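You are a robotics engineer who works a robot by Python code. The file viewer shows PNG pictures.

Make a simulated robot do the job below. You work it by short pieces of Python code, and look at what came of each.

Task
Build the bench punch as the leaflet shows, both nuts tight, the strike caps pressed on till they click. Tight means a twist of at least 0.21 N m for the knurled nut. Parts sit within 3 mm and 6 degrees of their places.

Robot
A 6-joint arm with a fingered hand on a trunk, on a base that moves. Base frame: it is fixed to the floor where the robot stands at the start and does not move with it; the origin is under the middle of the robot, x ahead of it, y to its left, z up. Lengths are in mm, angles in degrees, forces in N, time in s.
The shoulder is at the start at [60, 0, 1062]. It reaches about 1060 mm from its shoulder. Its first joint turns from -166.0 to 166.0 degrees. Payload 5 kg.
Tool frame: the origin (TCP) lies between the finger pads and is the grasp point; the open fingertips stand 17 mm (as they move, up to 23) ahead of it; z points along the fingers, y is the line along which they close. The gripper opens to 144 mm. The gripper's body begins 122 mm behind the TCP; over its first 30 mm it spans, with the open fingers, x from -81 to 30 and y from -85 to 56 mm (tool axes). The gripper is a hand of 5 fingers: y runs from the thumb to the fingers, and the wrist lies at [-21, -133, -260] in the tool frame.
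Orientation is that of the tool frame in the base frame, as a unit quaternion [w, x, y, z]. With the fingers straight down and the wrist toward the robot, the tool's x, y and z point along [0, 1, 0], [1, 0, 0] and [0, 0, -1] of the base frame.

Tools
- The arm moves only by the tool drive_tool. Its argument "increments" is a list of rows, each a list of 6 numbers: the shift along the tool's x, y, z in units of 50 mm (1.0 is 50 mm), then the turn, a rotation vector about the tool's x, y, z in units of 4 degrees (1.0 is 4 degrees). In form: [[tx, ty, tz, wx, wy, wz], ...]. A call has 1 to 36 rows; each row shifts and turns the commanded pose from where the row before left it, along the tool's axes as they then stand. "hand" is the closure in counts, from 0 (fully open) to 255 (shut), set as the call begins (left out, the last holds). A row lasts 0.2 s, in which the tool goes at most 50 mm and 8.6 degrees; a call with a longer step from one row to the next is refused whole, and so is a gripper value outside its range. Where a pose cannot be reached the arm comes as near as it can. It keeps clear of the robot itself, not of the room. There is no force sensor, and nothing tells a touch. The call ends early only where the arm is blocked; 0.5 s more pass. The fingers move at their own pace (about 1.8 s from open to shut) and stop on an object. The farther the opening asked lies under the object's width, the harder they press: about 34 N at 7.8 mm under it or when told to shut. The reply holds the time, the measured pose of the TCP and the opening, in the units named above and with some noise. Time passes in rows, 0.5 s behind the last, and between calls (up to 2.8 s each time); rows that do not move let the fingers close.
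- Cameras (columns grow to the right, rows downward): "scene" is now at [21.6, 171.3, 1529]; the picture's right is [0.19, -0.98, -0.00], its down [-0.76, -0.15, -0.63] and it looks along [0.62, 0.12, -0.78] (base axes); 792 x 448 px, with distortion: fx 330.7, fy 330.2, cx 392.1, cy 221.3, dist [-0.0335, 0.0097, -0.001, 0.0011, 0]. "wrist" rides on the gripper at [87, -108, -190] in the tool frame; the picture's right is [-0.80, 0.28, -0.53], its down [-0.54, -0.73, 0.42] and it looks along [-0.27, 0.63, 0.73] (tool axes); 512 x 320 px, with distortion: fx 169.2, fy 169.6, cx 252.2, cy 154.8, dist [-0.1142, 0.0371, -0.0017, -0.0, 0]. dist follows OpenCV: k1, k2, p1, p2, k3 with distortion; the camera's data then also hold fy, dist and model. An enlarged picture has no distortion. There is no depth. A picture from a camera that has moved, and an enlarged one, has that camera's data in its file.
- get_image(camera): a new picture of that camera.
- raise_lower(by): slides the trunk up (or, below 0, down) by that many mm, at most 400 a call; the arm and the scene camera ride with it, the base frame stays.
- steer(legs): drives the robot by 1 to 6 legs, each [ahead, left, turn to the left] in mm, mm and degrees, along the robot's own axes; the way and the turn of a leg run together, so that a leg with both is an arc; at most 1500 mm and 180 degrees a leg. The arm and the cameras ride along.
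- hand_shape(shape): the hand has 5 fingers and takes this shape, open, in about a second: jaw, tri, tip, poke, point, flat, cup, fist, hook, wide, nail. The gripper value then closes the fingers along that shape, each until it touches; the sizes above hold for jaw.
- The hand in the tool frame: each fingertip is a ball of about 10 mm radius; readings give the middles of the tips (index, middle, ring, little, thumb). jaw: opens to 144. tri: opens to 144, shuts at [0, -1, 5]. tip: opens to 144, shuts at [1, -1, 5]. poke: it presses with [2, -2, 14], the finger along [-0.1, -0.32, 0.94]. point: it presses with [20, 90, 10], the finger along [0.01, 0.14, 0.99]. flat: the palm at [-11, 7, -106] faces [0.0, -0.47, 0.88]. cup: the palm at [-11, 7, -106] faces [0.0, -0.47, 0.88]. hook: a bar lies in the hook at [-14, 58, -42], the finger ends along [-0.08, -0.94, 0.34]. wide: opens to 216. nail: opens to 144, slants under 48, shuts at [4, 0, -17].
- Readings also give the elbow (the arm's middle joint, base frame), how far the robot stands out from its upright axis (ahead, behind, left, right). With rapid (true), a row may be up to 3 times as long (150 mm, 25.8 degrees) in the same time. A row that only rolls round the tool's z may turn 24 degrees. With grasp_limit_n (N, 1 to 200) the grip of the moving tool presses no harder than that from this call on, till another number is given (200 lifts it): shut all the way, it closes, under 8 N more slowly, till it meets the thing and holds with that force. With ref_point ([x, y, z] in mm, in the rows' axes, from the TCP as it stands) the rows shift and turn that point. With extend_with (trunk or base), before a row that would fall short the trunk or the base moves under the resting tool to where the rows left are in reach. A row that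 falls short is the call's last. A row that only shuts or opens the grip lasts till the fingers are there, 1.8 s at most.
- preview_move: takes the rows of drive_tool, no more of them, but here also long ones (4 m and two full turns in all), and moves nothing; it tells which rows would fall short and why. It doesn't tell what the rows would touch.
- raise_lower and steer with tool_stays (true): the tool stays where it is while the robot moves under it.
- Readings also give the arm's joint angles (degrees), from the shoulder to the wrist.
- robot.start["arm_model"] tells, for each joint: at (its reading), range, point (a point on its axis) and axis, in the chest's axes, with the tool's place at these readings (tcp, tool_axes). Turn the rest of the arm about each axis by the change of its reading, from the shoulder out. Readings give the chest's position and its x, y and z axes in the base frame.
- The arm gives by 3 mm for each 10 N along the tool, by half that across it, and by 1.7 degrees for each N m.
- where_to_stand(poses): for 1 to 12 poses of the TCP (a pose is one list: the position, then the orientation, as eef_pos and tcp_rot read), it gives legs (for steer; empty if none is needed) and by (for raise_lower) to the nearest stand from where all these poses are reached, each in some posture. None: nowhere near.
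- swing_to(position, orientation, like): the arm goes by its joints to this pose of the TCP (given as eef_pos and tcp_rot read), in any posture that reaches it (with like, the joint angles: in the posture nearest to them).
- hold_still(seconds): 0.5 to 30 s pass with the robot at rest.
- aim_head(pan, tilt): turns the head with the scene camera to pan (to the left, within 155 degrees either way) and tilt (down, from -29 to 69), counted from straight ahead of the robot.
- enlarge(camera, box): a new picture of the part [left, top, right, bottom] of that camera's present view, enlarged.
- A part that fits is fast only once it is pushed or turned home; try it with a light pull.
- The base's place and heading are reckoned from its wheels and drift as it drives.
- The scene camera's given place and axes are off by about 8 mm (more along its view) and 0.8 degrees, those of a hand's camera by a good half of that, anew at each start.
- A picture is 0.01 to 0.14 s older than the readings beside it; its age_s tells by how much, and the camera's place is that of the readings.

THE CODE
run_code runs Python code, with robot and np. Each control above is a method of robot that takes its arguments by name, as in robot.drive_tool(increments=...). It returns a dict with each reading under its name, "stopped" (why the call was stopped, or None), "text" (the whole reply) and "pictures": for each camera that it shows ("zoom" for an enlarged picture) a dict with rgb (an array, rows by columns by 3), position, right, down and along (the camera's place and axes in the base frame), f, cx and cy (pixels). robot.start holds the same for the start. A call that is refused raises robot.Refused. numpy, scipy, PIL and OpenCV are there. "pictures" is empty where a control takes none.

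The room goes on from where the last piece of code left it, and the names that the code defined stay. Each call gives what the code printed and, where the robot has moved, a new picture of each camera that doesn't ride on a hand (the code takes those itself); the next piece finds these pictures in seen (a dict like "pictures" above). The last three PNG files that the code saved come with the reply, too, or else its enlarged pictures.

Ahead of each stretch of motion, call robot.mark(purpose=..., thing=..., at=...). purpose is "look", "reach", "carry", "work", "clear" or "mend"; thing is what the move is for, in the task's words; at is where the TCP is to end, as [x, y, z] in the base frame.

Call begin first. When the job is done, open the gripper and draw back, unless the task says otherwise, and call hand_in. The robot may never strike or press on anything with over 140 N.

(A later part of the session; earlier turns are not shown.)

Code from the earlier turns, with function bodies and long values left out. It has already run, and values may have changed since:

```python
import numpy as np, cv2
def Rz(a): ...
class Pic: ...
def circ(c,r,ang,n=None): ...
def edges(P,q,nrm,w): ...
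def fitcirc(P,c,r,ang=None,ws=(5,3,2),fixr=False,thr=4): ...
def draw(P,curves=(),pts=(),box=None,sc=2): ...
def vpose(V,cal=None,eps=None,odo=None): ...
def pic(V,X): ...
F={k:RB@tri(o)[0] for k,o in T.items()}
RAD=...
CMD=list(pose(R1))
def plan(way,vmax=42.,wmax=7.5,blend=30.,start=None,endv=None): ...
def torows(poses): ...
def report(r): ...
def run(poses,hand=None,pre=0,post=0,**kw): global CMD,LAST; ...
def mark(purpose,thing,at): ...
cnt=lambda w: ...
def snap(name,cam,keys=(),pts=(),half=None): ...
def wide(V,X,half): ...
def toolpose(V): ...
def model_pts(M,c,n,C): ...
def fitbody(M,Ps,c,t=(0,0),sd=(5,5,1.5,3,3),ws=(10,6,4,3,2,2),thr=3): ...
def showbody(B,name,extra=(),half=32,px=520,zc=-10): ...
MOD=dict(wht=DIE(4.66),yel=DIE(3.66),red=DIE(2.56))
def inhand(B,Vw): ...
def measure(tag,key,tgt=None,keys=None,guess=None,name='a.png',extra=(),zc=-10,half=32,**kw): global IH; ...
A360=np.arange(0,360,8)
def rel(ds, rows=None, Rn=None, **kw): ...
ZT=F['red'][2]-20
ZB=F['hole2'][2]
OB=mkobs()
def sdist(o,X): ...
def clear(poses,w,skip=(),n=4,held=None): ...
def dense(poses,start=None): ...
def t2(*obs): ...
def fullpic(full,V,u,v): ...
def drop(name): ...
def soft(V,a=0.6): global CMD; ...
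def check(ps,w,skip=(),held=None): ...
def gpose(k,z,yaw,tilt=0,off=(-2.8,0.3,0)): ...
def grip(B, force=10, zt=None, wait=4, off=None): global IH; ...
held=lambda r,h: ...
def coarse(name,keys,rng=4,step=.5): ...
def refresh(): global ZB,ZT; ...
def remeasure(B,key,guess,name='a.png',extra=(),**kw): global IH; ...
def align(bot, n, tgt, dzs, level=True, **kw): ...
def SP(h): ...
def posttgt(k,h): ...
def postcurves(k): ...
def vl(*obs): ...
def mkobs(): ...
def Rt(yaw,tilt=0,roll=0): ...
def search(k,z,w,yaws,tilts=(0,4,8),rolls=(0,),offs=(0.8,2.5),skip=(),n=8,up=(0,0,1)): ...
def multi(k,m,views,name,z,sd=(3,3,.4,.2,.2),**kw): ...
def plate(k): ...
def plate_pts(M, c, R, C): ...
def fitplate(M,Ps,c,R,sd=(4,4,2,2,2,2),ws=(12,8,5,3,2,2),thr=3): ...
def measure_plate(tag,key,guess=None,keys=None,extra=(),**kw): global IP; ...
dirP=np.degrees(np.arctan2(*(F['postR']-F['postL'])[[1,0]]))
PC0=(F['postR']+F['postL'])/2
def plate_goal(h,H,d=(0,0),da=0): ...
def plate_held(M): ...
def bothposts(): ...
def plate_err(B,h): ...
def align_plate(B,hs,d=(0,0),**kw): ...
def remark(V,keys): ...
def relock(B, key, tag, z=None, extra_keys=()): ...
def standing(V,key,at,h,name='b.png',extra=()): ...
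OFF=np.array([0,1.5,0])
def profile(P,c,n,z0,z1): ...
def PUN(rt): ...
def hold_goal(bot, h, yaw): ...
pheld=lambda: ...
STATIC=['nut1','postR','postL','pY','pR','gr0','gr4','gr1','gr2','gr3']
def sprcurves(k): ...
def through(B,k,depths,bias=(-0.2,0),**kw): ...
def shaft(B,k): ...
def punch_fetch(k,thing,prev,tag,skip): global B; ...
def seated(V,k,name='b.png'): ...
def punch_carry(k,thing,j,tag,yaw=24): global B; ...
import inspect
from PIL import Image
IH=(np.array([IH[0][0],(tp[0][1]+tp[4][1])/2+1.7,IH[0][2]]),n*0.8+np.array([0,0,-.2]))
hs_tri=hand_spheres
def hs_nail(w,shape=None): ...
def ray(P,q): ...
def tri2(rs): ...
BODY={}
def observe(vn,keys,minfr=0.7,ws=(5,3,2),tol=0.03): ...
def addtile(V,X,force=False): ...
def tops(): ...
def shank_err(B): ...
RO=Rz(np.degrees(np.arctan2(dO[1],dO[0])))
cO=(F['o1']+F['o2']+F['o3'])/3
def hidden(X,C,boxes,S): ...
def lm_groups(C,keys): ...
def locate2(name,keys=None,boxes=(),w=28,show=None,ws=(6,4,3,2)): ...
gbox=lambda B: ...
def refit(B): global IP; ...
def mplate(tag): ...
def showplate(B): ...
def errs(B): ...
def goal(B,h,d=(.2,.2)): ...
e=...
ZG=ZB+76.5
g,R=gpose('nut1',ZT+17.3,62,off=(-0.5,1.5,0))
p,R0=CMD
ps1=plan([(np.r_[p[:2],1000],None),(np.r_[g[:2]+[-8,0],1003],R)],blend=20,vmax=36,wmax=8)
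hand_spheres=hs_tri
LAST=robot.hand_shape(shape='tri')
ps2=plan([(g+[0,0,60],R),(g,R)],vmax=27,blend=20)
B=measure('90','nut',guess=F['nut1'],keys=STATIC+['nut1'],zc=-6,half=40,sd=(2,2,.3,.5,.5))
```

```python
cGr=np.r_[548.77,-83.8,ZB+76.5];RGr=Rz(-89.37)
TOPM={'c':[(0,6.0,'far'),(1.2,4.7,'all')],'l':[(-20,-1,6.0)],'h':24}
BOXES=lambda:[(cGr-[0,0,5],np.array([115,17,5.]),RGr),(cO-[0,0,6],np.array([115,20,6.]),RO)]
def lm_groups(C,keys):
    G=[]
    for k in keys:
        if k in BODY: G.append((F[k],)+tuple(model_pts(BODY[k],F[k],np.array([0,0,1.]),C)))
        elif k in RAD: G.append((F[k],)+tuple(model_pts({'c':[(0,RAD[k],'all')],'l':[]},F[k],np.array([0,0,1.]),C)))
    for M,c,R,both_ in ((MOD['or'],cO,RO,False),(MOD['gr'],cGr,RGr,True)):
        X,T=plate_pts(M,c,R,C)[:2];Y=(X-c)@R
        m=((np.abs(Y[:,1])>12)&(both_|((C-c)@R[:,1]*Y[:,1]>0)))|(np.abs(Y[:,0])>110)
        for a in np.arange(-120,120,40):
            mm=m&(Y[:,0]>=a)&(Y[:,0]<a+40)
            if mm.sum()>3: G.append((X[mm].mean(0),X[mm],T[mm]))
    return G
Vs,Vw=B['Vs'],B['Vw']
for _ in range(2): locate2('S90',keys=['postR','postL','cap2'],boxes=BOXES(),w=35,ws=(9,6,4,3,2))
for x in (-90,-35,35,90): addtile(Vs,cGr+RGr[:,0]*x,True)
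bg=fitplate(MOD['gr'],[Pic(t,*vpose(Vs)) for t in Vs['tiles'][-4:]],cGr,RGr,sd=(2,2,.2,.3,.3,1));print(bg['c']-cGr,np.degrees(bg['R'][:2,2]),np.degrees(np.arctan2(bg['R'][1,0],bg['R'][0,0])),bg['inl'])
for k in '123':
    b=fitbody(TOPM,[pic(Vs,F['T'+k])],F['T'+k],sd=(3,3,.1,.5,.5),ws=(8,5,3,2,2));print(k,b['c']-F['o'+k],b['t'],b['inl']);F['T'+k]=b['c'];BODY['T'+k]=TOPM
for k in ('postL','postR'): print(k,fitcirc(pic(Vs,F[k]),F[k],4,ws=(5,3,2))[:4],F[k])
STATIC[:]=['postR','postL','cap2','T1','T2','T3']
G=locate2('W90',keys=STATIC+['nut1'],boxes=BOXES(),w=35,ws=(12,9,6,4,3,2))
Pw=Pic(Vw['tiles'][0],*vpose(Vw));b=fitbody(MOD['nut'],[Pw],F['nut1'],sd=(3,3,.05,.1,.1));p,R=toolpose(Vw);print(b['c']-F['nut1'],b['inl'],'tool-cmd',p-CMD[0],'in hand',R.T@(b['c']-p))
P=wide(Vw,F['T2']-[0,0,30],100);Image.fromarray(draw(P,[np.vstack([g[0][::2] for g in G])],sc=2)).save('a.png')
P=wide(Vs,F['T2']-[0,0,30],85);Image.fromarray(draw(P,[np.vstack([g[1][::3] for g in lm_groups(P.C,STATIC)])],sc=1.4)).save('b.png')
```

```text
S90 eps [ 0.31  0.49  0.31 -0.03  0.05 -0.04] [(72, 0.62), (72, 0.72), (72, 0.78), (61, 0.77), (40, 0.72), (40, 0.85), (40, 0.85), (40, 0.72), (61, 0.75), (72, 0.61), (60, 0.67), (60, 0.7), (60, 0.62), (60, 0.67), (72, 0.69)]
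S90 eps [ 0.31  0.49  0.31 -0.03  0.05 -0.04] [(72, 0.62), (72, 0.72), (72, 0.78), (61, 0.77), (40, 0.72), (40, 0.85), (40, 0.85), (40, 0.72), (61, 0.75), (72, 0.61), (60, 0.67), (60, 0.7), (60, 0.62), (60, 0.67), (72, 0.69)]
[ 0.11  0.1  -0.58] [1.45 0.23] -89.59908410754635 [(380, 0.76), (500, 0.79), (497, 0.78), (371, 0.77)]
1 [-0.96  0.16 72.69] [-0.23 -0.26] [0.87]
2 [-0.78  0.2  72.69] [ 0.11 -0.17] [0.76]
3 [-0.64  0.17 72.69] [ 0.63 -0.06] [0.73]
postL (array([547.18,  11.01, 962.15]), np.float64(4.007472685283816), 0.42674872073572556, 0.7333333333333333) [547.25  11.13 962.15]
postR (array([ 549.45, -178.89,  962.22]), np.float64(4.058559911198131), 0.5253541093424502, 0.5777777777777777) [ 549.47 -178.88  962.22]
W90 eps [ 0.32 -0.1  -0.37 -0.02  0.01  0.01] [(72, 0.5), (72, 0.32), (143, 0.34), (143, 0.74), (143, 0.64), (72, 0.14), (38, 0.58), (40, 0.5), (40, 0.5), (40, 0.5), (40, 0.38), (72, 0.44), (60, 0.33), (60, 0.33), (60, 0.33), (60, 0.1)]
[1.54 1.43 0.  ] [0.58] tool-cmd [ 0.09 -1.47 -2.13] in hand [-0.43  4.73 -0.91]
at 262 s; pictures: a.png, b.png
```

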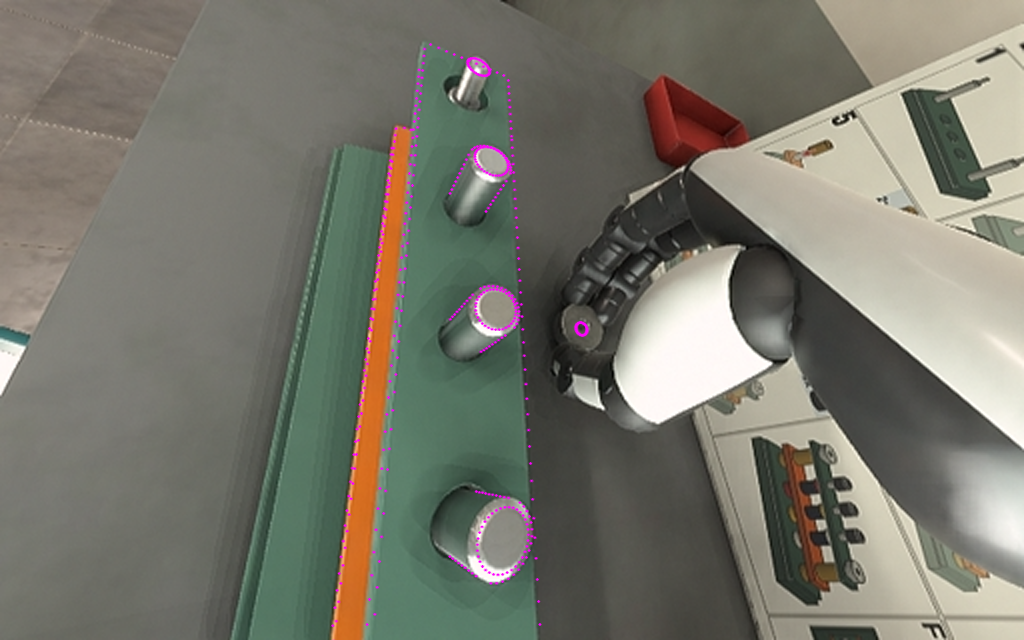

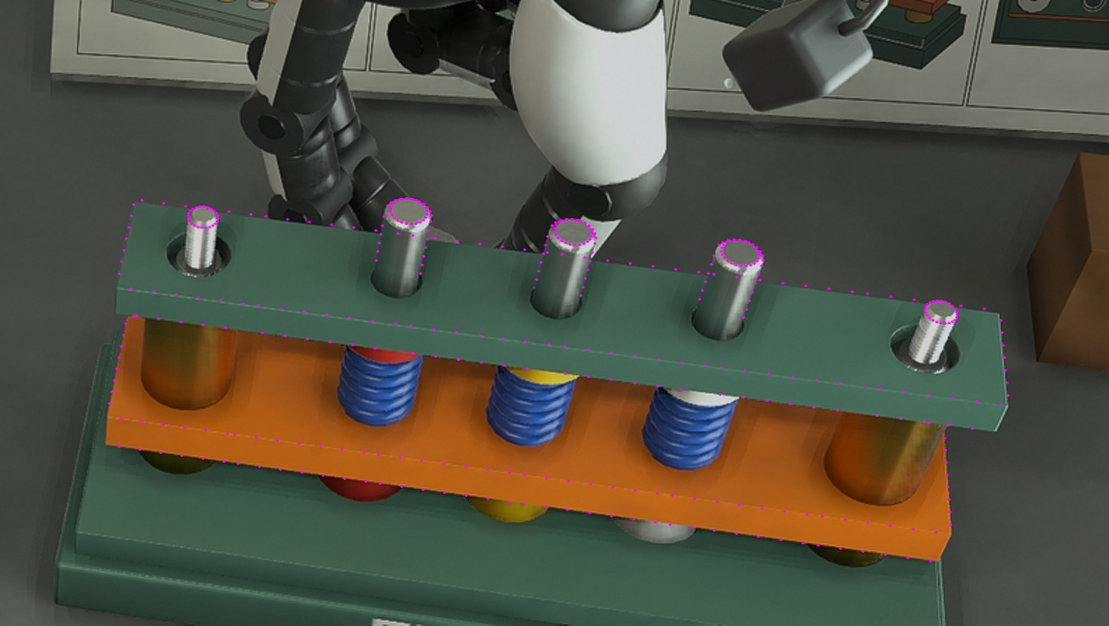

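```python
cGr=cGr+[0.1,0.1,0];RGr=Rz(-89.55)
a12=np.radians(np.arange(0,360,30))
b=fitbody(MOD['nut'],[Pw],b['c'],sd=(3,3,3,6,6));print(b['c']-F['nut1'],b['t'],b['inl'],b['sd'],R.T@(b['c']-p))
tp=np.array(LAST['fingertips']);ex=[]
for i in (0,1,4):
    X=p+R@tp[i];d=(X-Pw.C)/np.linalg.norm(X-Pw.C);e1=np.cross(d,[0,0,1]);e1/=np.linalg.norm(e1);e2=np.cross(d,e1);a=np.radians(np.arange(0,360,8));ex.append(X+10*(np.outer(np.cos(a),e1)+np.outer(np.sin(a),e2)))
showbody(b,'a.png',extra=[np.vstack(ex),circ(F['nut1'],4.2,A360[::2])],half=36,zc=-5,px=900)
```

```text
[0.22 0.79 1.9 ] [1.02 2.4 ] [0.62] [0.27 0.12 0.4  0.32 0.43] [ 0.44  3.54 -2.79]
at 262 s; pictures: a.png
```

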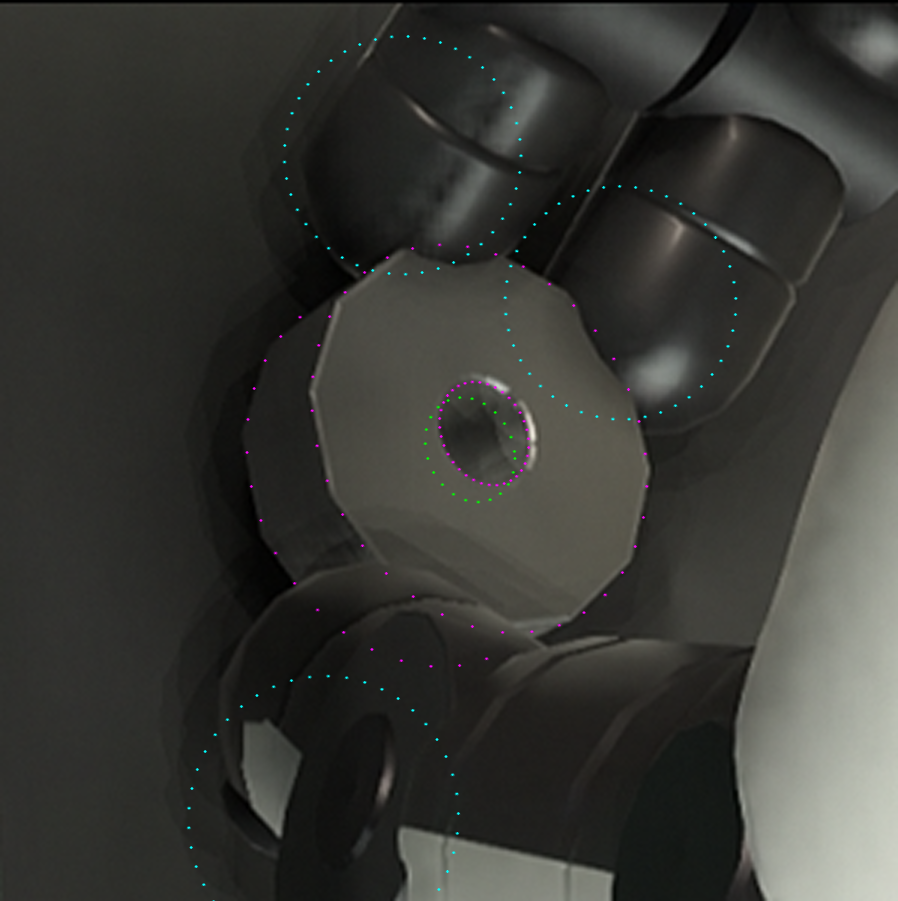

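```python
def meas(tag,key,guess=None,tgt=None,keys=None,use=(0,1),w=22,zc=-6,half=36,extra=(),name='a.png',**kw):
    global IH
    keys=STATIC if keys is None else keys
    p,R=CMD;c0=p+R@IH[0] if guess is None else guess;Vv=[];Ps=[]
    for nm,cam in (('W','wrist'),('S','scene')):
        V=snap(nm+tag,cam);addtile(V,c0+[0,0,zc],True);Vv.append(V)
        locate2(nm+tag,keys=keys,boxes=BOXES(),w=w,ws=(12,9,6,4,3,2),quiet=True);Ps.append(Pic(V['tiles'][0],*vpose(V)))
    p,R=toolpose(Vv[0]);n=np.array([0,0,1.])
    if guess is None: c0=p+R@IH[0];n=R@IH[1]
    B=fitbody(MOD[key],[Ps[i] for i in use],c0,t=np.degrees(np.arctan(n[:2]/n[2])),**kw)
    B['Vw'],B['Vs']=Vv;B['Ps']=Ps;IH=inhand(B,Vv[0]);bot=B['bot']=B['c']-B['n']*MOD[key]['h']
    print('tool',p,'vs cmd',p-CMD[0],'| top',B['c'],'tilt',B['t'],'inl',B['inl'],'sd',B['sd'],'| in hand',IH[0])
    if tgt is not None: print('bottom - target',bot-tgt,' top - target',B['c']-tgt)
    showbody(B,name,extra,half=half,zc=zc);return B
src=inspect.getsource(locate2).replace("show=None,","show=None,quiet=False,").replace("    print(name,'eps'","    if quiet:\n        rs=f(V['eps'],True);print(name,'eps',V['eps'],len(D),'groups, inliers %.2f'%(sum((np.abs(r)<.7).sum() for r in rs)/max(1,sum(d[-1] for d in D))));return G\n    print(name,'eps'").replace("    for w_ in ws:","    if not G: print(name,'no landmarks');return G\n    for w_ in ws:")
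exec(src)
R=CMD[1]
rel([R@np.array([0,2.6,0])+[0,0,1.8]],post=1)
B=meas('91','nut',guess=F['nut1'],use=(0,),w=35,sd=(3,3,1,4,4))
```

```text
t 263.0 tcp [648.89 -51.09 859.7 ] yaw 62.2 err [-0.14  0.27 -1.76] [-0.15  0.21  0.22] width 37.4 stopped None q [-1.8, 16.2, 0.0, 103.6, 28.3, 57.3, -101.6]
   tips [[12.8, 27.6, 6.4], [-12.4, 28.1, 6.0], [-36.2, -9.8, -78.4], [-52.4, -12.0, -88.4], [0.1, -30.0, 4.3]]
W91 eps [-1.04 -0.84 -1.68  0.04 -0.08 -0.05] 14 groups, inliers 0.48
S91 eps [ 0.48  0.26  0.44 -0.    0.06 -0.04] 18 groups, inliers 0.68
tool [648.9  -52.68 859.62] vs cmd [-0.12 -1.33 -1.84] | top [649.24 -51.9  860.04] tilt [0.5  0.76] inl [0.67] sd [0.22 0.1  0.33 0.3  0.36] | in hand [ 0.07  0.85 -0.42]
at 263 s; pictures: scene, a.png
```

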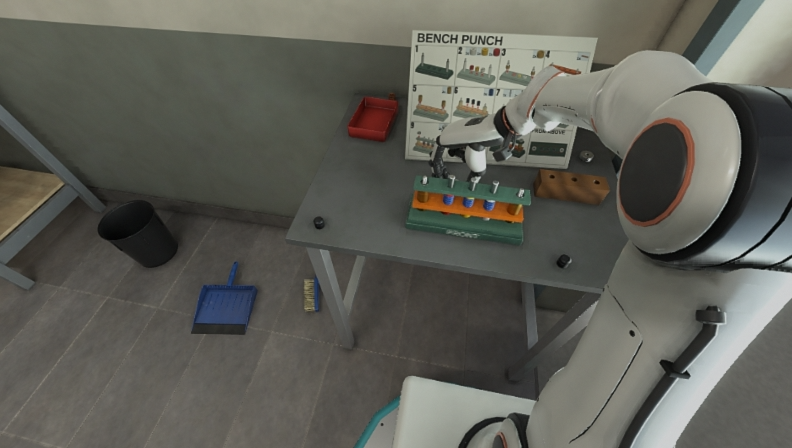

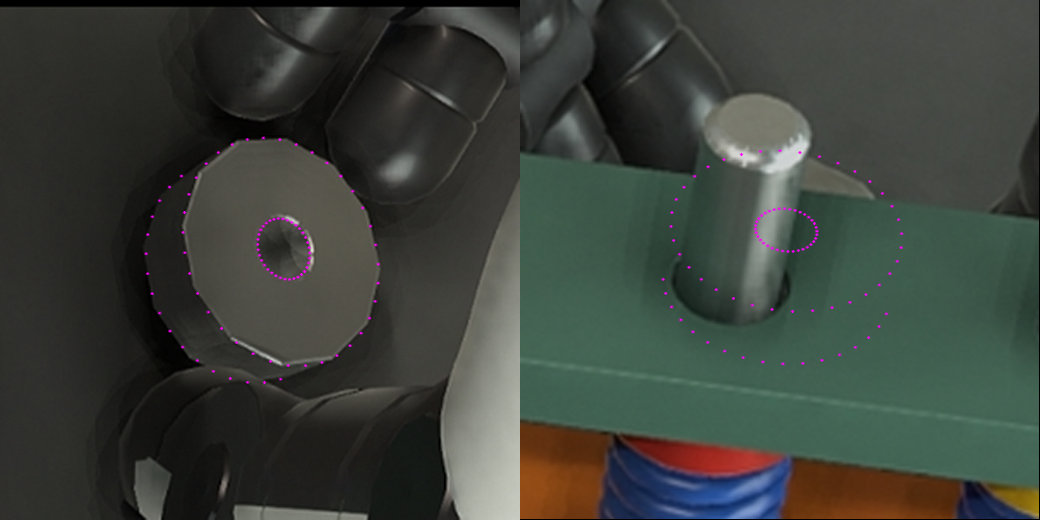

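```python
OBn1=OB.pop('nut1')
soft(B['Vw'],1.0);IH=(np.array([-0.5,1.5,1.0]),np.array([0,0,-1.]))
p,R0=CMD
g,R=hold_goal(F['postL']+[0,0,4],16,58)
ps=plan([(p+[0,0,25],None)],vmax=14)[:-1]
ps+=plan([(np.r_[p[:2]+[-8,8],985],None),(np.r_[g[:2]+[20,0],1008],R),(g+[0,0,14],R),(g,R)],blend=25,vmax=34,start=ps[-1])
print(len(ps),clear(dense(ps),22,held=held(16,16)),clear(dense(ps[:-3]),22,held=held(16,16)),robot.preview_move(increments=torows(ps))['text'].split('\n')[0])
mark('reach','knurled nut',p);run([],pre=4,hand=255,grasp_limit_n=10)
assert 15<LAST['width']<32
mark('carry','knurled nut',g);run(ps,post=2)
B=meas('92','nut',tgt=F['postL'],extra=[circ(F['postL'],4,A360[::2])],sd=(3,3,2,4,4))
```

```text
10 [('postLs', -4.1), ('grIn', 9.3), ('postL', 11.9), ('P1', 18.0)] [('P1', 25.8), ('base', 32.8), ('grIn', 35.3), ('postLs', 38.8)] every row is in reach
t 264.7 tcp [648.79 -51.26 859.4 ] yaw 62.1 err [-0.11  1.42 -0.22] [ 0.03  0.09 -0.08] width 23.9 stopped None q [-1.8, 16.2, 0.0, 103.6, 28.4, 57.2, -101.6]
   tips [[12.5, 20.1, 5.6], [-12.2, 20.9, 5.9], [-36.0, -8.0, -88.2], [-50.6, -9.7, -96.6], [0.2, -24.7, 3.6]]
t 267.3 tcp [545.07  11.68 984.  ] yaw 58.2 err [-0.96  1.55  0.85] [0.12 0.2  0.21] width 23.4 stopped None q [-11.5, -5.9, 0.0, 111.6, 17.3, 61.0, -78.7]
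   tips [[11.9, 20.0, 4.7], [-13.3, 20.5, 4.9], [-34.9, -6.7, -92.7], [-52.2, -7.8, -99.4], [0.2, -24.7, 3.6]]
W92 eps [ 1.34  0.78 -0.88 -0.02 -0.02 -0.09] 15 groups, inliers 0.43
S92 eps [ 0.88  0.49  0.82 -0.02  0.11 -0.06] 18 groups, inliers 0.65
tool [546.01  10.55 983.88] vs cmd [-0.02  0.43  0.73] | top [547.47  11.09 982.71] tilt [ 0.36 -0.02] inl [0.6, 0.72] sd [0.08 0.03 0.1  0.19 0.29] | in hand [-0.96  1.23  1.17]
bottom - target [ 0.12 -0.03  4.55]  top - target [ 0.22 -0.04 20.55]
at 267 s; pictures: scene, a.png
```

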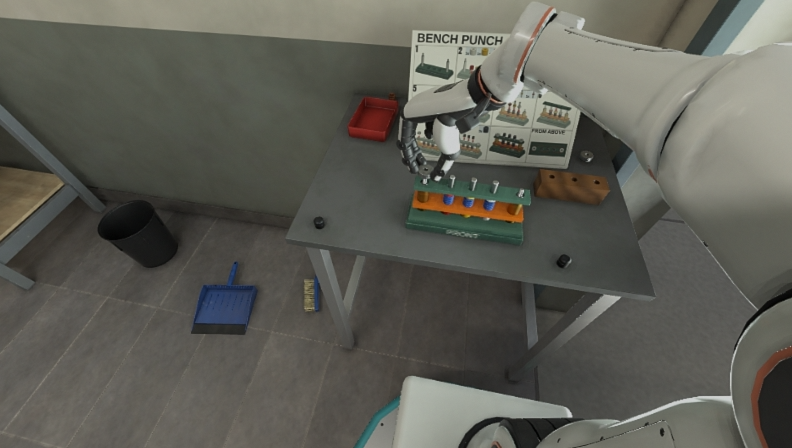

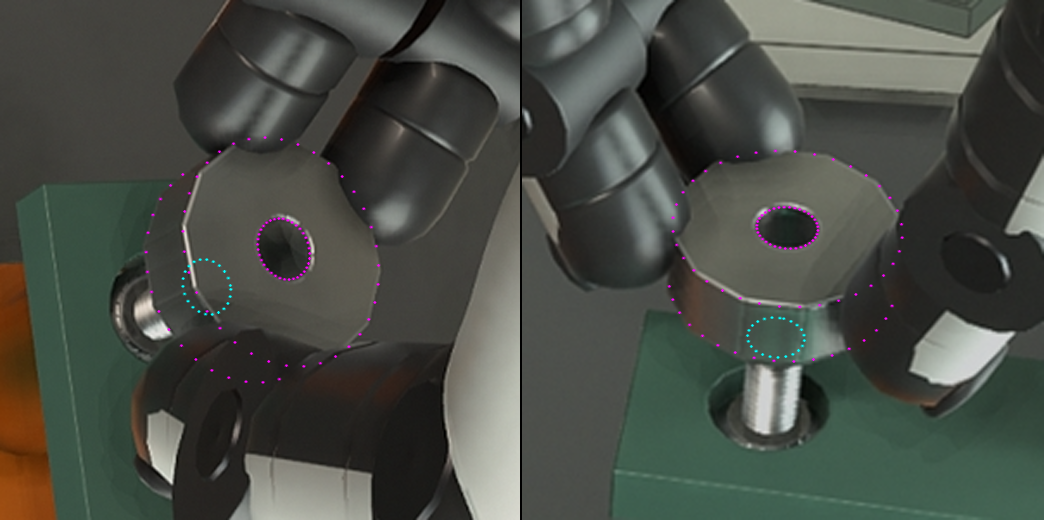

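```python
soft(B['Vw'],0.6)
mark('carry','knurled nut',CMD[0]-[0,0,8])
align(B['bot'],B['n'],F['postL'],[2.2,0.3,-1.5,-3.2],post=1)
B=meas('93','nut',tgt=F['postL'],extra=[circ(F['postL'],4,A360[::2])],sd=(3,3,2,4,4))
```

```text
t 268.4 tcp [544.46  10.98 976.7 ] yaw 58.0 err [-1.32  0.56  0.88] [ 0.03 -0.33 -0.11] width 22.5 stopped None q [-11.6, -6.3, 0.0, 113.3, 18.7, 58.8, -79.0]
   tips [[13.0, 19.3, 6.9], [-11.9, 19.8, 6.1], [-34.9, -6.7, -92.7], [-52.2, -7.8, -99.4], [0.2, -24.7, 3.6]]
W93 eps [ 0.75  0.42 -0.79  0.    0.11 -0.02] 15 groups, inliers 0.44
S93 eps [ 0.72  0.08  0.58  0.01  0.09 -0.04] 18 groups, inliers 0.63
tool [545.87  10.32 976.21] vs cmd [ 0.08 -0.1   0.39] | top [547.59  10.95 974.66] tilt [-0.37 -0.18] inl [0.53, 0.69] sd [0.09 0.03 0.11 0.18 0.29] | in hand [-1.12  1.44  1.57]
bottom - target [ 0.45 -0.13 -3.49]  top - target [ 0.35 -0.19 12.51]
at 268 s; pictures: scene, a.png
```

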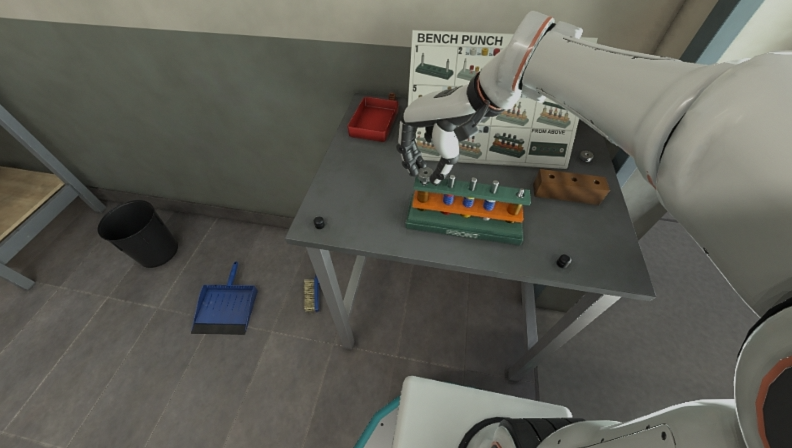

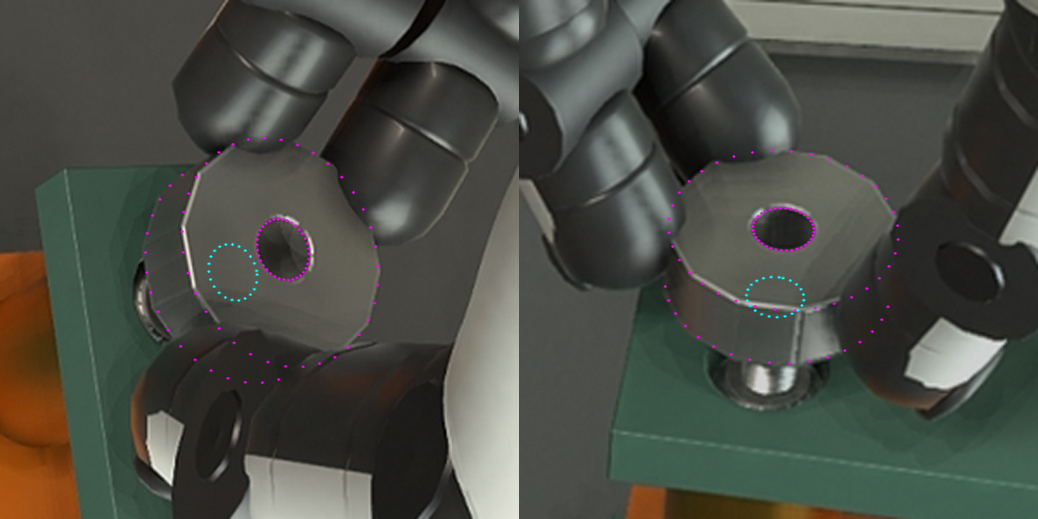

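```python
for i,tag in enumerate(('94','95','96')):
    z0=B['bot'][2]-F['postL'][2];st=min(3.6,z0+13.6)
    align(B['bot'],B['n'],F['postL'],[z0-st*.55,z0-st],level=False,post=1)
    B=meas(tag,'nut',tgt=F['postL'],extra=[circ(F['postL'],4,A360[::2])],sd=(3,3,2,4,4))
    z1=B['bot'][2]-F['postL'][2]
    if z0-z1<st-1.0 or z1<-12.5: break
```

```text
t 269.1 tcp [544.67  11.56 971.5 ] yaw 58.0 err [-0.67  1.   -0.72] [ 0.03 -0.33 -0.11] width 22.4 stopped None q [-11.6, -6.3, 0.0, 113.7, 19.0, 58.3, -79.2]
   tips [[13.0, 19.3, 6.9], [-13.4, 20.9, 6.0], [-34.9, -6.7, -92.7], [-52.2, -7.8, -99.4], [0.2, -24.7, 3.6]]
W94 eps [ 1.91  0.48  0.83  0.09  0.08 -0.03] 15 groups, inliers 0.44
S94 eps [ 0.64  0.07  0.55  0.02  0.08 -0.04] 18 groups, inliers 0.66
tool [545.14  10.83 973.4 ] vs cmd [-0.2   0.27  1.17] | top [547.14  11.53 971.58] tilt [-0.48  0.25] inl [0.56, 0.73] sd [0.1  0.03 0.12 0.19 0.29] | in hand [-1.31  1.64  1.83]
bottom - target [ 0.02  0.33 -6.57]  top - target [-0.11  0.4   9.43]
t 269.9 tcp [544.85  11.69 970.7 ] yaw 58.0 err [-0.47  1.46  2.08] [ 0.03 -0.33 -0.11] width 22.3 stopped None q [-11.6, -6.2, 0.0, 114.1, 19.4, 57.7, -79.4]
   tips [[13.0, 19.3, 6.9], [-13.4, 20.9, 6.0], [-34.9, -6.7, -92.7], [-52.2, -7.8, -99.4], [-0.7, -24.3, 4.1]]
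W95 eps [ 1.    0.14 -0.01  0.08  0.14 -0.03] 15 groups, inliers 0.45
S95 eps [ 0.54  0.19  0.22  0.    0.06 -0.02] 18 groups, inliers 0.67
tool [545.45  10.11 969.81] vs cmd [ 0.14 -0.12  1.19] | top [547.69  11.   968.08] tilt [0.02 0.23] inl [0.62, 0.69] sd [0.1  0.03 0.12 0.18 0.28] | in hand [-1.41  1.94  1.75]
bottom - target [  0.44  -0.19 -10.07]  top - target [ 0.44 -0.13  5.93]
t 270.6 tcp [544.12  11.4  968.7 ] yaw 57.9 err [-0.76  0.98  3.6 ] [ 0.17 -0.55 -0.23] width 22.1 stopped None q [-11.6, -6.2, 0.0, 114.2, 19.7, 57.5, -79.6]
   tips [[13.0, 19.3, 6.9], [-13.4, 20.9, 6.0], [-34.9, -6.7, -92.7], [-52.2, -7.8, -99.4], [-0.7, -24.3, 4.1]]
W96 eps [ 0.41  0.54 -1.54  0.14  0.19 -0.05] 15 groups, inliers 0.46
S96 eps [ 0.65  0.32  0.64  0.    0.09 -0.06] 18 groups, inliers 0.66
tool [545.48  10.34 968.93] vs cmd [ 0.6  -0.08  3.84] | top [547.61  11.03 968.15] tilt [0.06 0.13] inl [0.63, 0.67] sd [0.1  0.03 0.12 0.18 0.27] | in hand [-1.43  1.72  0.8 ]
bottom - target [  0.35  -0.13 -10.  ]  top - target [ 0.36 -0.1   6.  ]
at 271 s; pictures: scene, a.png
```

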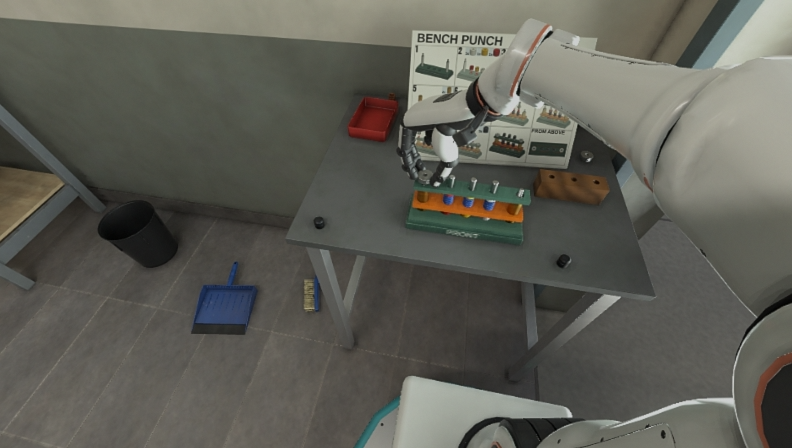

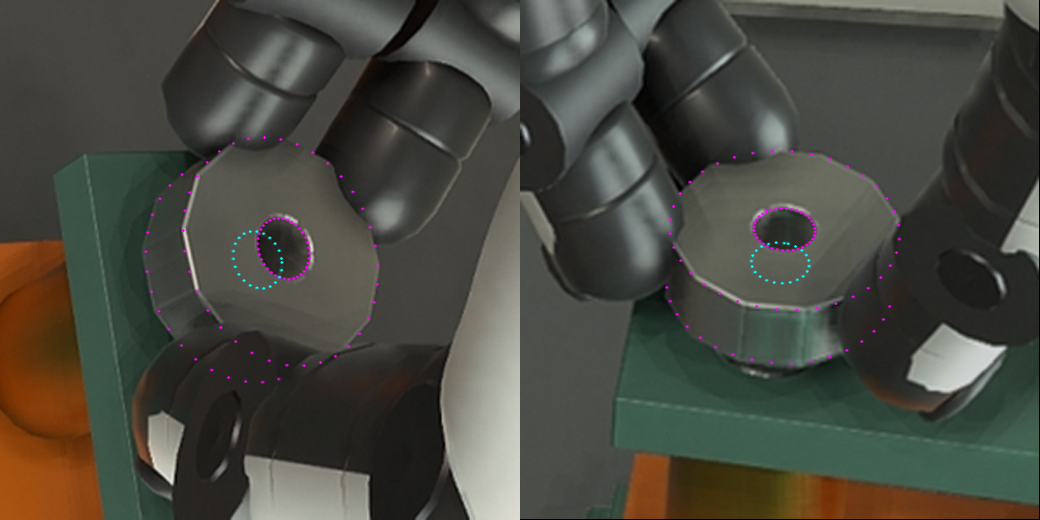

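```python
Vw,Vs=B['Vw'],B['Vs'];p,R=toolpose(Vw)
Pw=wide(Vw,p+[0,0,15],50);Psn=wide(Vs,p+[0,0,15],50)
S=hand_spheres(22);Sx=p+S[:,:3]@R.T
def sph(P,X,r):
    d=(X-P.C)/np.linalg.norm(X-P.C);e1=np.cross(d,[0,0,1]);e1/=np.linalg.norm(e1);e2=np.cross(d,e1);a=np.radians(np.arange(0,360,10));return X+r*(np.outer(np.cos(a),e1)+np.outer(np.sin(a),e2))
idx=[i for i in range(len(S)) if S[i,2]>-30 and i not in (1,13)]
for P,nm,sc in ((Pw,'a.png',2),(Psn,'b.png',1.4)):
    Image.fromarray(draw(P,[np.vstack([sph(P,Sx[i],S[i,3]) for i in idx])],sc=sc)).save(nm)
print(S[idx]);print(LAST['text'])
def arc(ax,a0,a1,p0=None,R0=None,step=16,dz=0,ease=True):
    # poses that turn the tool about the vertical through ax, by a1-a0 degrees
    p0,R0=(CMD if p0 is None else (p0,R0));d=a1-a0;N=max(1,int(np.ceil(abs(d)/step+(0.9 if ease else 0))));w=np.ones(N)
    if ease and N>2: w[0]=.6;w[-1]=.5
    return [(np.r_[ax[:2],0]+Rz(d*s)@(p0-np.r_[ax[:2],0])+[0,0,dz*s],Rz(d*s)@R0) for s in np.cumsum(w)/w.sum()]
for a1 in (170,-150): print(robot.preview_move(increments=torows(arc(F['postL'],58,a1,step=8,ease=False)))['text'])
```

```text
[[ 11.5   19.7    5.5   10.5 ]
 [ 10.5   35.8  -14.5   11.5 ]
 [ 10.5   35.8  -14.5   11.5 ]
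 [ 10.83  39.81 -26.67  11.83]
 [-13.    19.7    5.5   10.5 ]
 [-14.    35.8  -14.5   11.5 ]
 [-14.    35.8  -14.5   11.5 ]
 [-13.67  39.81 -26.67  11.83]
 [ -1.   -22.     4.5   11.5 ]
 [ -2.5  -28.   -10.25  13.  ]
 [ -4.   -34.   -25.    14.5 ]
 [ -4.   -34.   -25.    14.5 ]]
time_s: 270.6
eef_pos: [471.8, 271.3, 968.7]
tcp_rot: [0.005, 0.03, 1.0, 0.005]
width: 22.1
shape: tri
fingertips: [[13.0, 19.3, 6.9], [-13.4, 20.9, 6.0], [-34.9, -6.7, -92.7], [-52.2, -7.8, -99.4], [-0.7, -24.3, 4.1]]
joint angles: [-11.6, -6.2, 0.0, 114.2, 19.7, 57.5, -79.6]
elbow: [176.8, -130.2, 1318.0]
joints allow a turn about the tool's z of: [260.0, -80.0]
trunk travel left (down, up): [-371.0, 219.0]
robot x, y, heading: [125.3, -158.3, 28.8]
stands out: [603.0, 319.0, 319.0, 319.0]
chest position: [124.6, -154.8, 962.1]
chest axes: [[0.8755, 0.4832, -0.0003], [-0.4832, 0.8755, -0.0006], [-0.0001, 0.0007, 1.0]]
head pan, tilt: [11.0, 51.0]
would fall short: row 11, 12, 13, 14 (row 11: joint 6 at its end (1 is at the shoulder); short by 1.0 mm and 4.0 degrees; another posture of the arm reaches the last pose; with extend_with the robot looks for a place from which the rows are in reach)
fingertips at the last pose, as now bent (base frame): [[462.0, 254.0, 959.0], [452.0, 278.0, 959.0], [470.0, 307.0, 1058.0], [467.0, 323.0, 1065.0], [498.0, 281.0, 961.0]]
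every row is in reach
fingertips at the last pose, as now bent (base frame): [[476.0, 250.0, 959.0], [453.0, 262.0, 959.0], [448.0, 296.0, 1058.0], [435.0, 307.0, 1065.0], [487.0, 294.0, 961.0]]
at 271 s; pictures: scene, a.png, b.png
```

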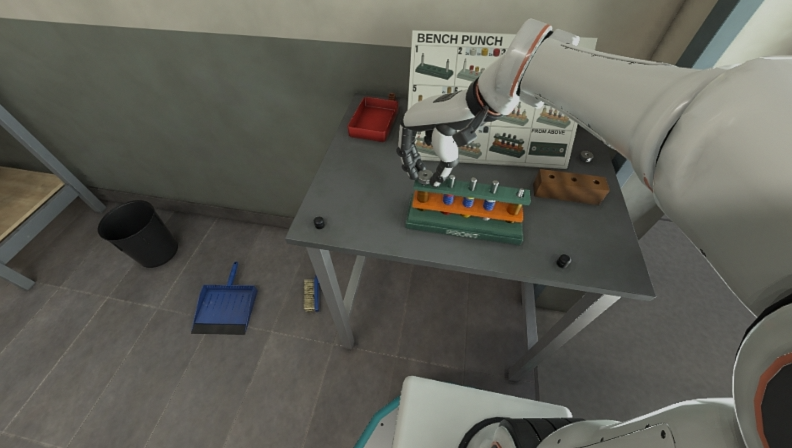

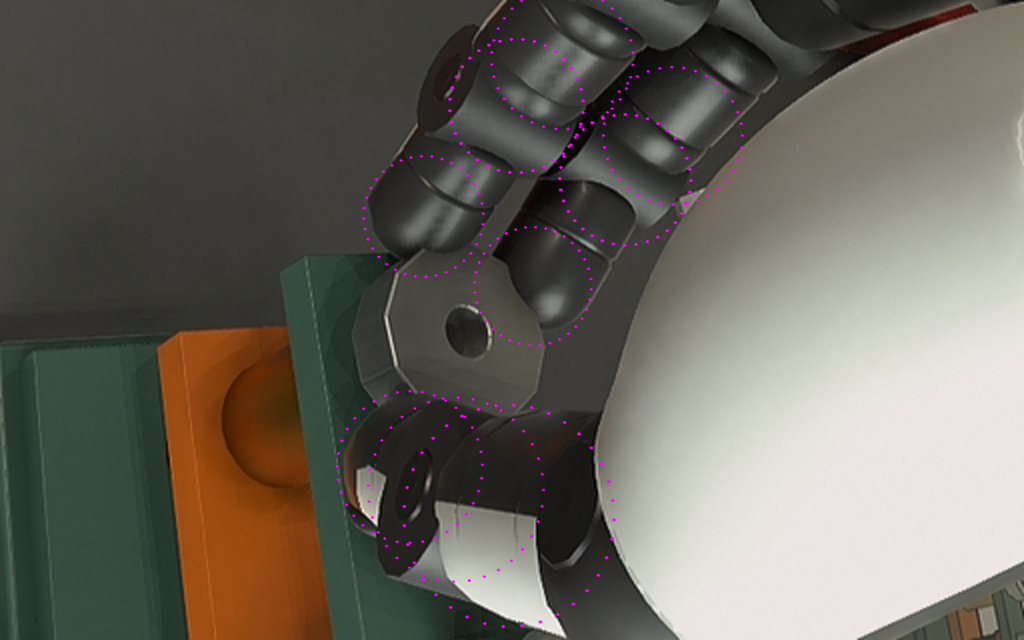

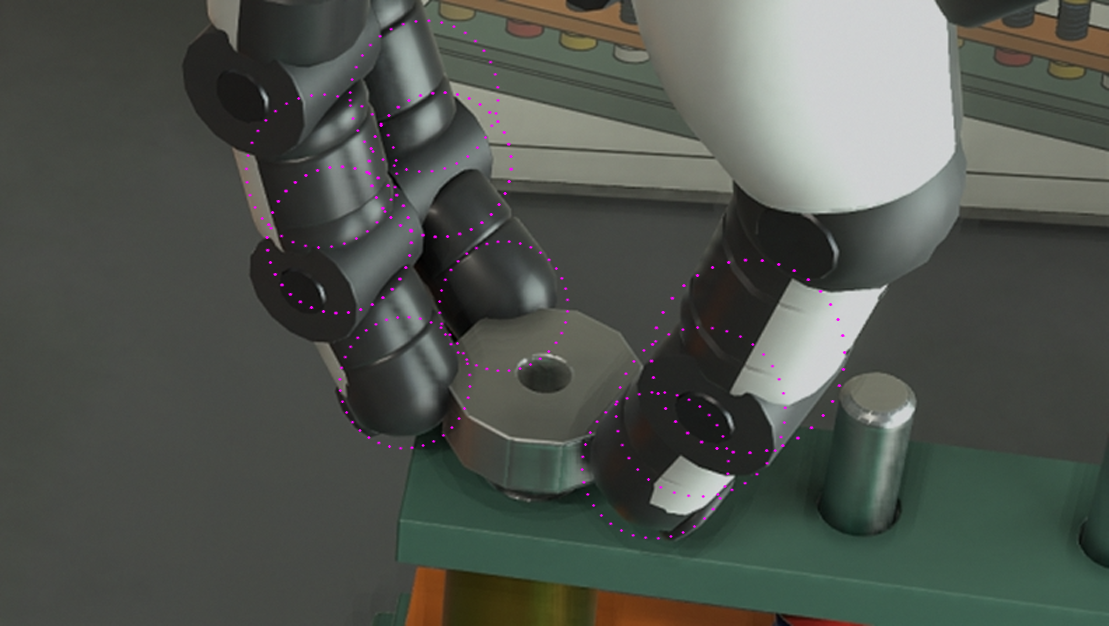

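```python
for nm,qw,qs in (('thumb IP hub',(415,486),(705,417)),('idx DIP hub',(447,78),(302,290)),('thumb MCP',(572,495),(797,243))):
    X,e=tri2([ray(Pw,np.array(qw)/2),ray(Psn,np.array(qs)/1.4)]);print(nm,X,e,'tool',R.T@(X-p), 'px/mm',1.4*Psn.f/((X-Psn.C)@Psn.R[:,2]))
def hs_fine(w,shape=None):
    # tri grip: joint barrels as rows of spheres
    yf=w/2+9;yt=-(w/2+13);S=list(hs_tri(w));S=[s for s in S if s[2]<-35]
    def seg(a,ra,b,rb,n=4):
        for t in np.linspace(0,1,n): S.append(np.r_[(1-t)*np.array(a,float)+t*np.array(b,float),(1-t)*ra+t*rb])
    for x in (12.5,-12.5):
        dip=np.array((x*.95,yf+DIPY,DIPZ));seg((x,yf,6.3),10,dip,10,4);seg(dip-[4.5,0,0],10.5,dip+[4.5,0,0],10.5,3);seg(dip,10.5,(x,yf*.55+37,-51),11)
    ip=np.array((IPX,yt-IPY,IPZ));seg((-.5,yt,4.2),11.3,ip,11.5,4);seg(ip-[5.5,0,0],12,ip+[5.5,0,0],12,3);seg(ip,12.5,(-1,-48,-64),14)
    return np.array(S)
```

```text
thumb IP hub [516.15 -15.81 993.64] [0.1, 0.1] tool [ 10.68 -37.54 -25.12] px/mm 6.670836128413656
idx DIP hub [540.96  49.55 985.23] [0.0, 0.0] tool [ 24.58  30.92 -16.22] px/mm 6.361167522246888
thumb MCP [ 504.63  -24.72 1040.07] [0.6, 0.6] tool [ 15.32 -50.81 -71.7 ] px/mm 7.188952725769162
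at 271 s; pictures: none, as the robot has not moved
```

```python
IPX,IPY,IPZ,DIPY,DIPZ=-.5,14.3,-25,12.3,-16
hand_spheres=hs_fine
def nutangle(B,P=None):
    # direction of a corner of the 12-sided head, modulo 30 degrees
    out=[]
    for P in B['Ps']:
        a=np.radians(np.arange(0,360,2.));e1=np.cross([0,1.,0],B['n']);e2=np.cross(B['n'],e1);D=np.outer(np.cos(a),e1)+np.outer(np.sin(a),e2)
        q=P.proj(B['c']+15.75*D);d=P.proj(B['c']+16.75*D)-q;L=np.linalg.norm(d,axis=1);nr=d/L[:,None]
        E,g=edges(P,q,nr,max(2,round(L.mean()*1.0*4)/4));r=((E-q)*nr).sum(1)/L;ok=(g>3)&(np.abs(r)<.8)
        from scipy.ndimage import uniform_filter1d as uf
        r=r-uf(r*ok,15,mode='wrap')/(uf(ok*1.,15,mode='wrap')+1e-6)
        z=(r*ok*np.exp(12j*a)).sum()/max(1,ok.sum());out.append((round(np.degrees(np.angle(z))/12%30,1),round(abs(z),2)))
    return out
print('corner',nutangle(B))
p,R=CMD;ax=p+R@np.array([-1.1,1.2,0])
ps=arc(ax,58,-40,step=12,dz=0.6);print(len(ps),clear(dense(ps),22,skip=['postL','postLs','lL']))
mark('work','knurled nut',ps[-1][0]);run(ps,post=1)
B=meas('97','nut',tgt=F['postL'],extra=[circ(F['postL'],4,A360[::2])],sd=(3,3,2,4,4));print('corner',nutangle(B))
```

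```text
corner [(np.float64(16.9), np.float64(0.04)), (np.float64(20.9), np.float64(0.08))]
10 [('grIn', 0.1), ('P1', 9.4), ('P1c', 18.7), ('s1', 26.2)]
t 273.0 tcp [546.68  12.74 967.9 ] yaw -40.3 err [0.45 0.27 2.2 ] [ 0.3  -0.33 -0.39] width 24.1 stopped None q [-39.6, -1.1, 0.0, 109.0, -63.2, 82.5, 70.0]
   tips [[12.0, 19.7, 5.2], [-13.4, 20.9, 6.0], [-34.9, -6.7, -92.7], [-52.2, -7.8, -99.4], [0.9, -22.7, 3.6]]
W97 eps [ 1.99 -0.45  0.08 -0.04 -0.03  0.07] 5 groups, inliers 0.47
S97 eps [ 0.79  0.31  0.63  0.01  0.09 -0.04] 18 groups, inliers 0.64
tool [547.23  13.25 968.52] vs cmd [1.   0.78 2.83] | top [547.76  10.87 967.82] tilt [ 0.36 -0.4 ] inl [0.56, 0.6] sd [0.03 0.03 0.04 0.25 0.24] | in hand [-1.48  1.93  0.71]
bottom - target [  0.41  -0.15 -10.33]  top - target [ 0.51 -0.26  5.67]
corner [(np.float64(10.6), np.float64(0.05)), (np.float64(17.3), np.float64(0.02))]
at 273 s; pictures: scene, a.png
```

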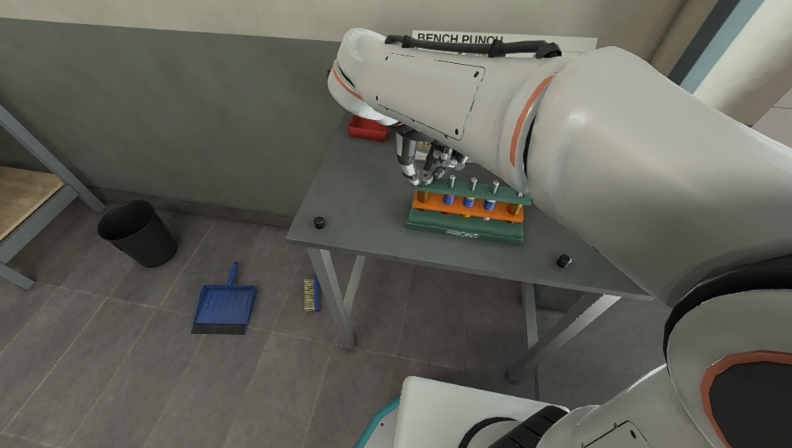

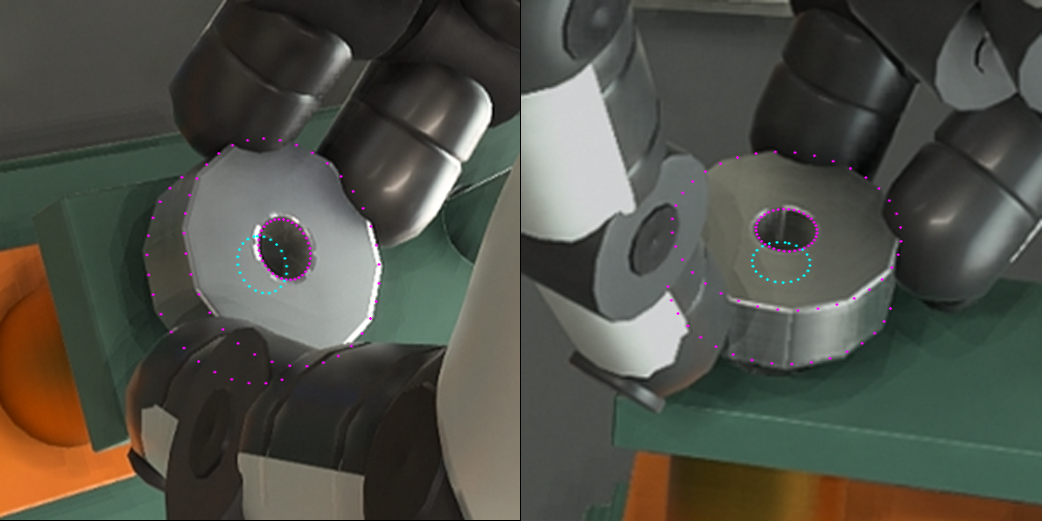

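```python
for post in ('postL','postR'):
    out=[]
    for yaw in range(-200,151,10):
        R=Rt(yaw);g=np.r_[F[post][:2],968]-R@np.array([-1.1,1.2,0]);sk=[post,post+'s','grIn','lL','lR']
        out.append((yaw,clear([(g,R)],22,skip=sk,n=1)[0][1],clear([(g,R)],35,skip=sk,n=1)[0][1]))
    print(post,out)
p,R=CMD;ax=p+R@np.array([-1.1,1.2,0])
for a1 in (-170,-200): print(robot.preview_move(increments=torows(arc(ax,-40,a1,step=12)))['text'])
print(LAST['text'])
am=robot.start['arm_model'];print(am)
```

```text
postL [(-200, 31.9, 33.2), (-190, 32.0, 35.7), (-180, 28.0, 31.2), (-170, 24.1, 26.2), (-160, 20.5, 21.3), (-150, 14.8, 16.5), (-140, 9.7, 10.0), (-130, 6.0, 4.5), (-120, 4.4, 1.2), (-110, 5.3, 0.9), (-100, 7.3, 2.4), (-90, 9.1, 4.1), (-80, 7.6, 2.6), (-70, 5.8, 1.3), (-60, 5.3, 1.8), (-50, 7.1, 5.3), (-40, 10.8, 10.7), (-30, 15.7, 17.1), (-20, 21.3, 22.6), (-10, 25.5, 27.3), (0, 29.2, 32.2), (10, 33.0, 36.3), (20, 34.0, 35.4), (30, 29.6, 30.0), (40, 24.0, 24.4), (50, 18.3, 18.1), (60, 13.4, 11.9), (70, 9.1, 6.1), (80, 5.4, 1.4), (90, 3.8, -0.8), (100, 4.5, 0.2), (110, 7.5, 4.1), (120, 11.8, 9.6), (130, 16.4, 15.7), (140, 21.9, 22.1), (150, 27.5, 27.7)]
postR [(-200, 21.6, 22.9), (-190, 25.8, 27.7), (-180, 29.5, 32.5), (-170, 33.2, 36.6), (-160, 33.8, 35.2), (-150, 29.4, 29.7), (-140, 23.7, 24.2), (-130, 18.1, 17.8), (-120, 13.2, 11.6), (-110, 8.9, 5.9), (-100, 5.4, 1.3), (-90, 3.8, -0.8), (-80, 4.7, 0.5), (-70, 7.7, 4.5), (-60, 12.1, 10.0), (-50, 16.7, 16.1), (-40, 22.2, 22.4), (-30, 27.8, 28.1), (-20, 32.2, 33.5), (-10, 31.9, 35.5), (0, 27.9, 31.1), (10, 24.0, 26.1), (20, 20.2, 21.1), (30, 14.5, 16.2), (40, 9.6, 9.7), (50, 6.0, 4.3), (60, 4.5, 1.2), (70, 5.4, 1.0), (80, 7.4, 2.5), (90, 9.0, 4.0), (100, 7.6, 2.6), (110, 5.8, 1.3), (120, 5.4, 2.0), (130, 7.3, 5.6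), (140, 11.1, 11.1), (150, 16.1, 17.5)]
every row is in reach
fingertips at the last pose, as now bent (base frame): [[466.0, 250.0, 961.0], [449.0, 269.0, 960.0], [457.0, 303.0, 1059.0], [448.0, 317.0, 1066.0], [493.0, 286.0, 962.0]]
every row is in reach
fingertips at the last pose, as now bent (base frame): [[456.0, 257.0, 961.0], [451.0, 281.0, 960.0], [474.0, 306.0, 1059.0], [474.0, 323.0, 1066.0], [497.0, 274.0, 962.0]]
time_s: 273.0
eef_pos: [473.4, 273.7, 967.9]
tcp_rot: [0.0, 0.775, 0.632, 0.003]
width: 24.1
shape: tri
fingertips: [[12.0, 19.7, 5.2], [-13.4, 20.9, 6.0], [-34.9, -6.7, -92.7], [-52.2, -7.8, -99.4], [0.9, -22.7, 3.6]]
joint angles: [-39.6, -1.1, 0.0, 109.0, -63.2, 82.5, 70.0]
elbow: [188.4, -98.1, 1315.6]
joints allow a turn about the tool's z of: [100.0, -180.0]
trunk travel left (down, up): [-371.0, 219.0]
robot x, y, heading: [125.3, -158.4, 28.8]
stands out: [575.0, 319.0, 374.0, 319.0]
chest position: [124.6, -154.5, 962.0]
chest axes: [[0.8755, 0.4832, -0.0004], [-0.4832, 0.8755, -0.0009], [-0.0001, 0.001, 1.0]]
head pan, tilt: [11.0, 51.0]
{'at': [47.44, -11.9, 0.0, 105.95, 9.49, 73.55, -76.45], 'range': [[-164.0, 164.0], [-84.0, 118.0], [0.0, 0.0], [2.0, 147.0], [-164.0, 164.0], [-164.0, 164.0], [-172.0, 172.0]], 'point': [[59.8, 0.1, -171.4], [59.7, 0.2, 0.3], [44.9, 16.3, 104.1], [36.2, 25.7, 354.4], [126.6, -72.8, 384.3], [314.8, -277.7, 364.6], [357.0, -277.7, 308.8]], 'axis': [[0.0003, -0.0001, -1.0], [0.7365, 0.6764, 0.0001], [0.0, 0.0, 0.0], [0.7365, 0.6764, 0.0001], [0.6747, -0.7347, -0.0703], [0.9733, 0.2028, 0.1073], [0.602, -0.0003, -0.7985]], 'slides': [False, False, False, False, False, False, False], 'tcp': [448.2, -256.5, 104.5], 'tool_axes': [[0.0001, 1.0, -0.0003], [1.0, -0.0001, 0.0002], [0.0002, -0.0003, -1.0]]}
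at 273 s; pictures: scene
```

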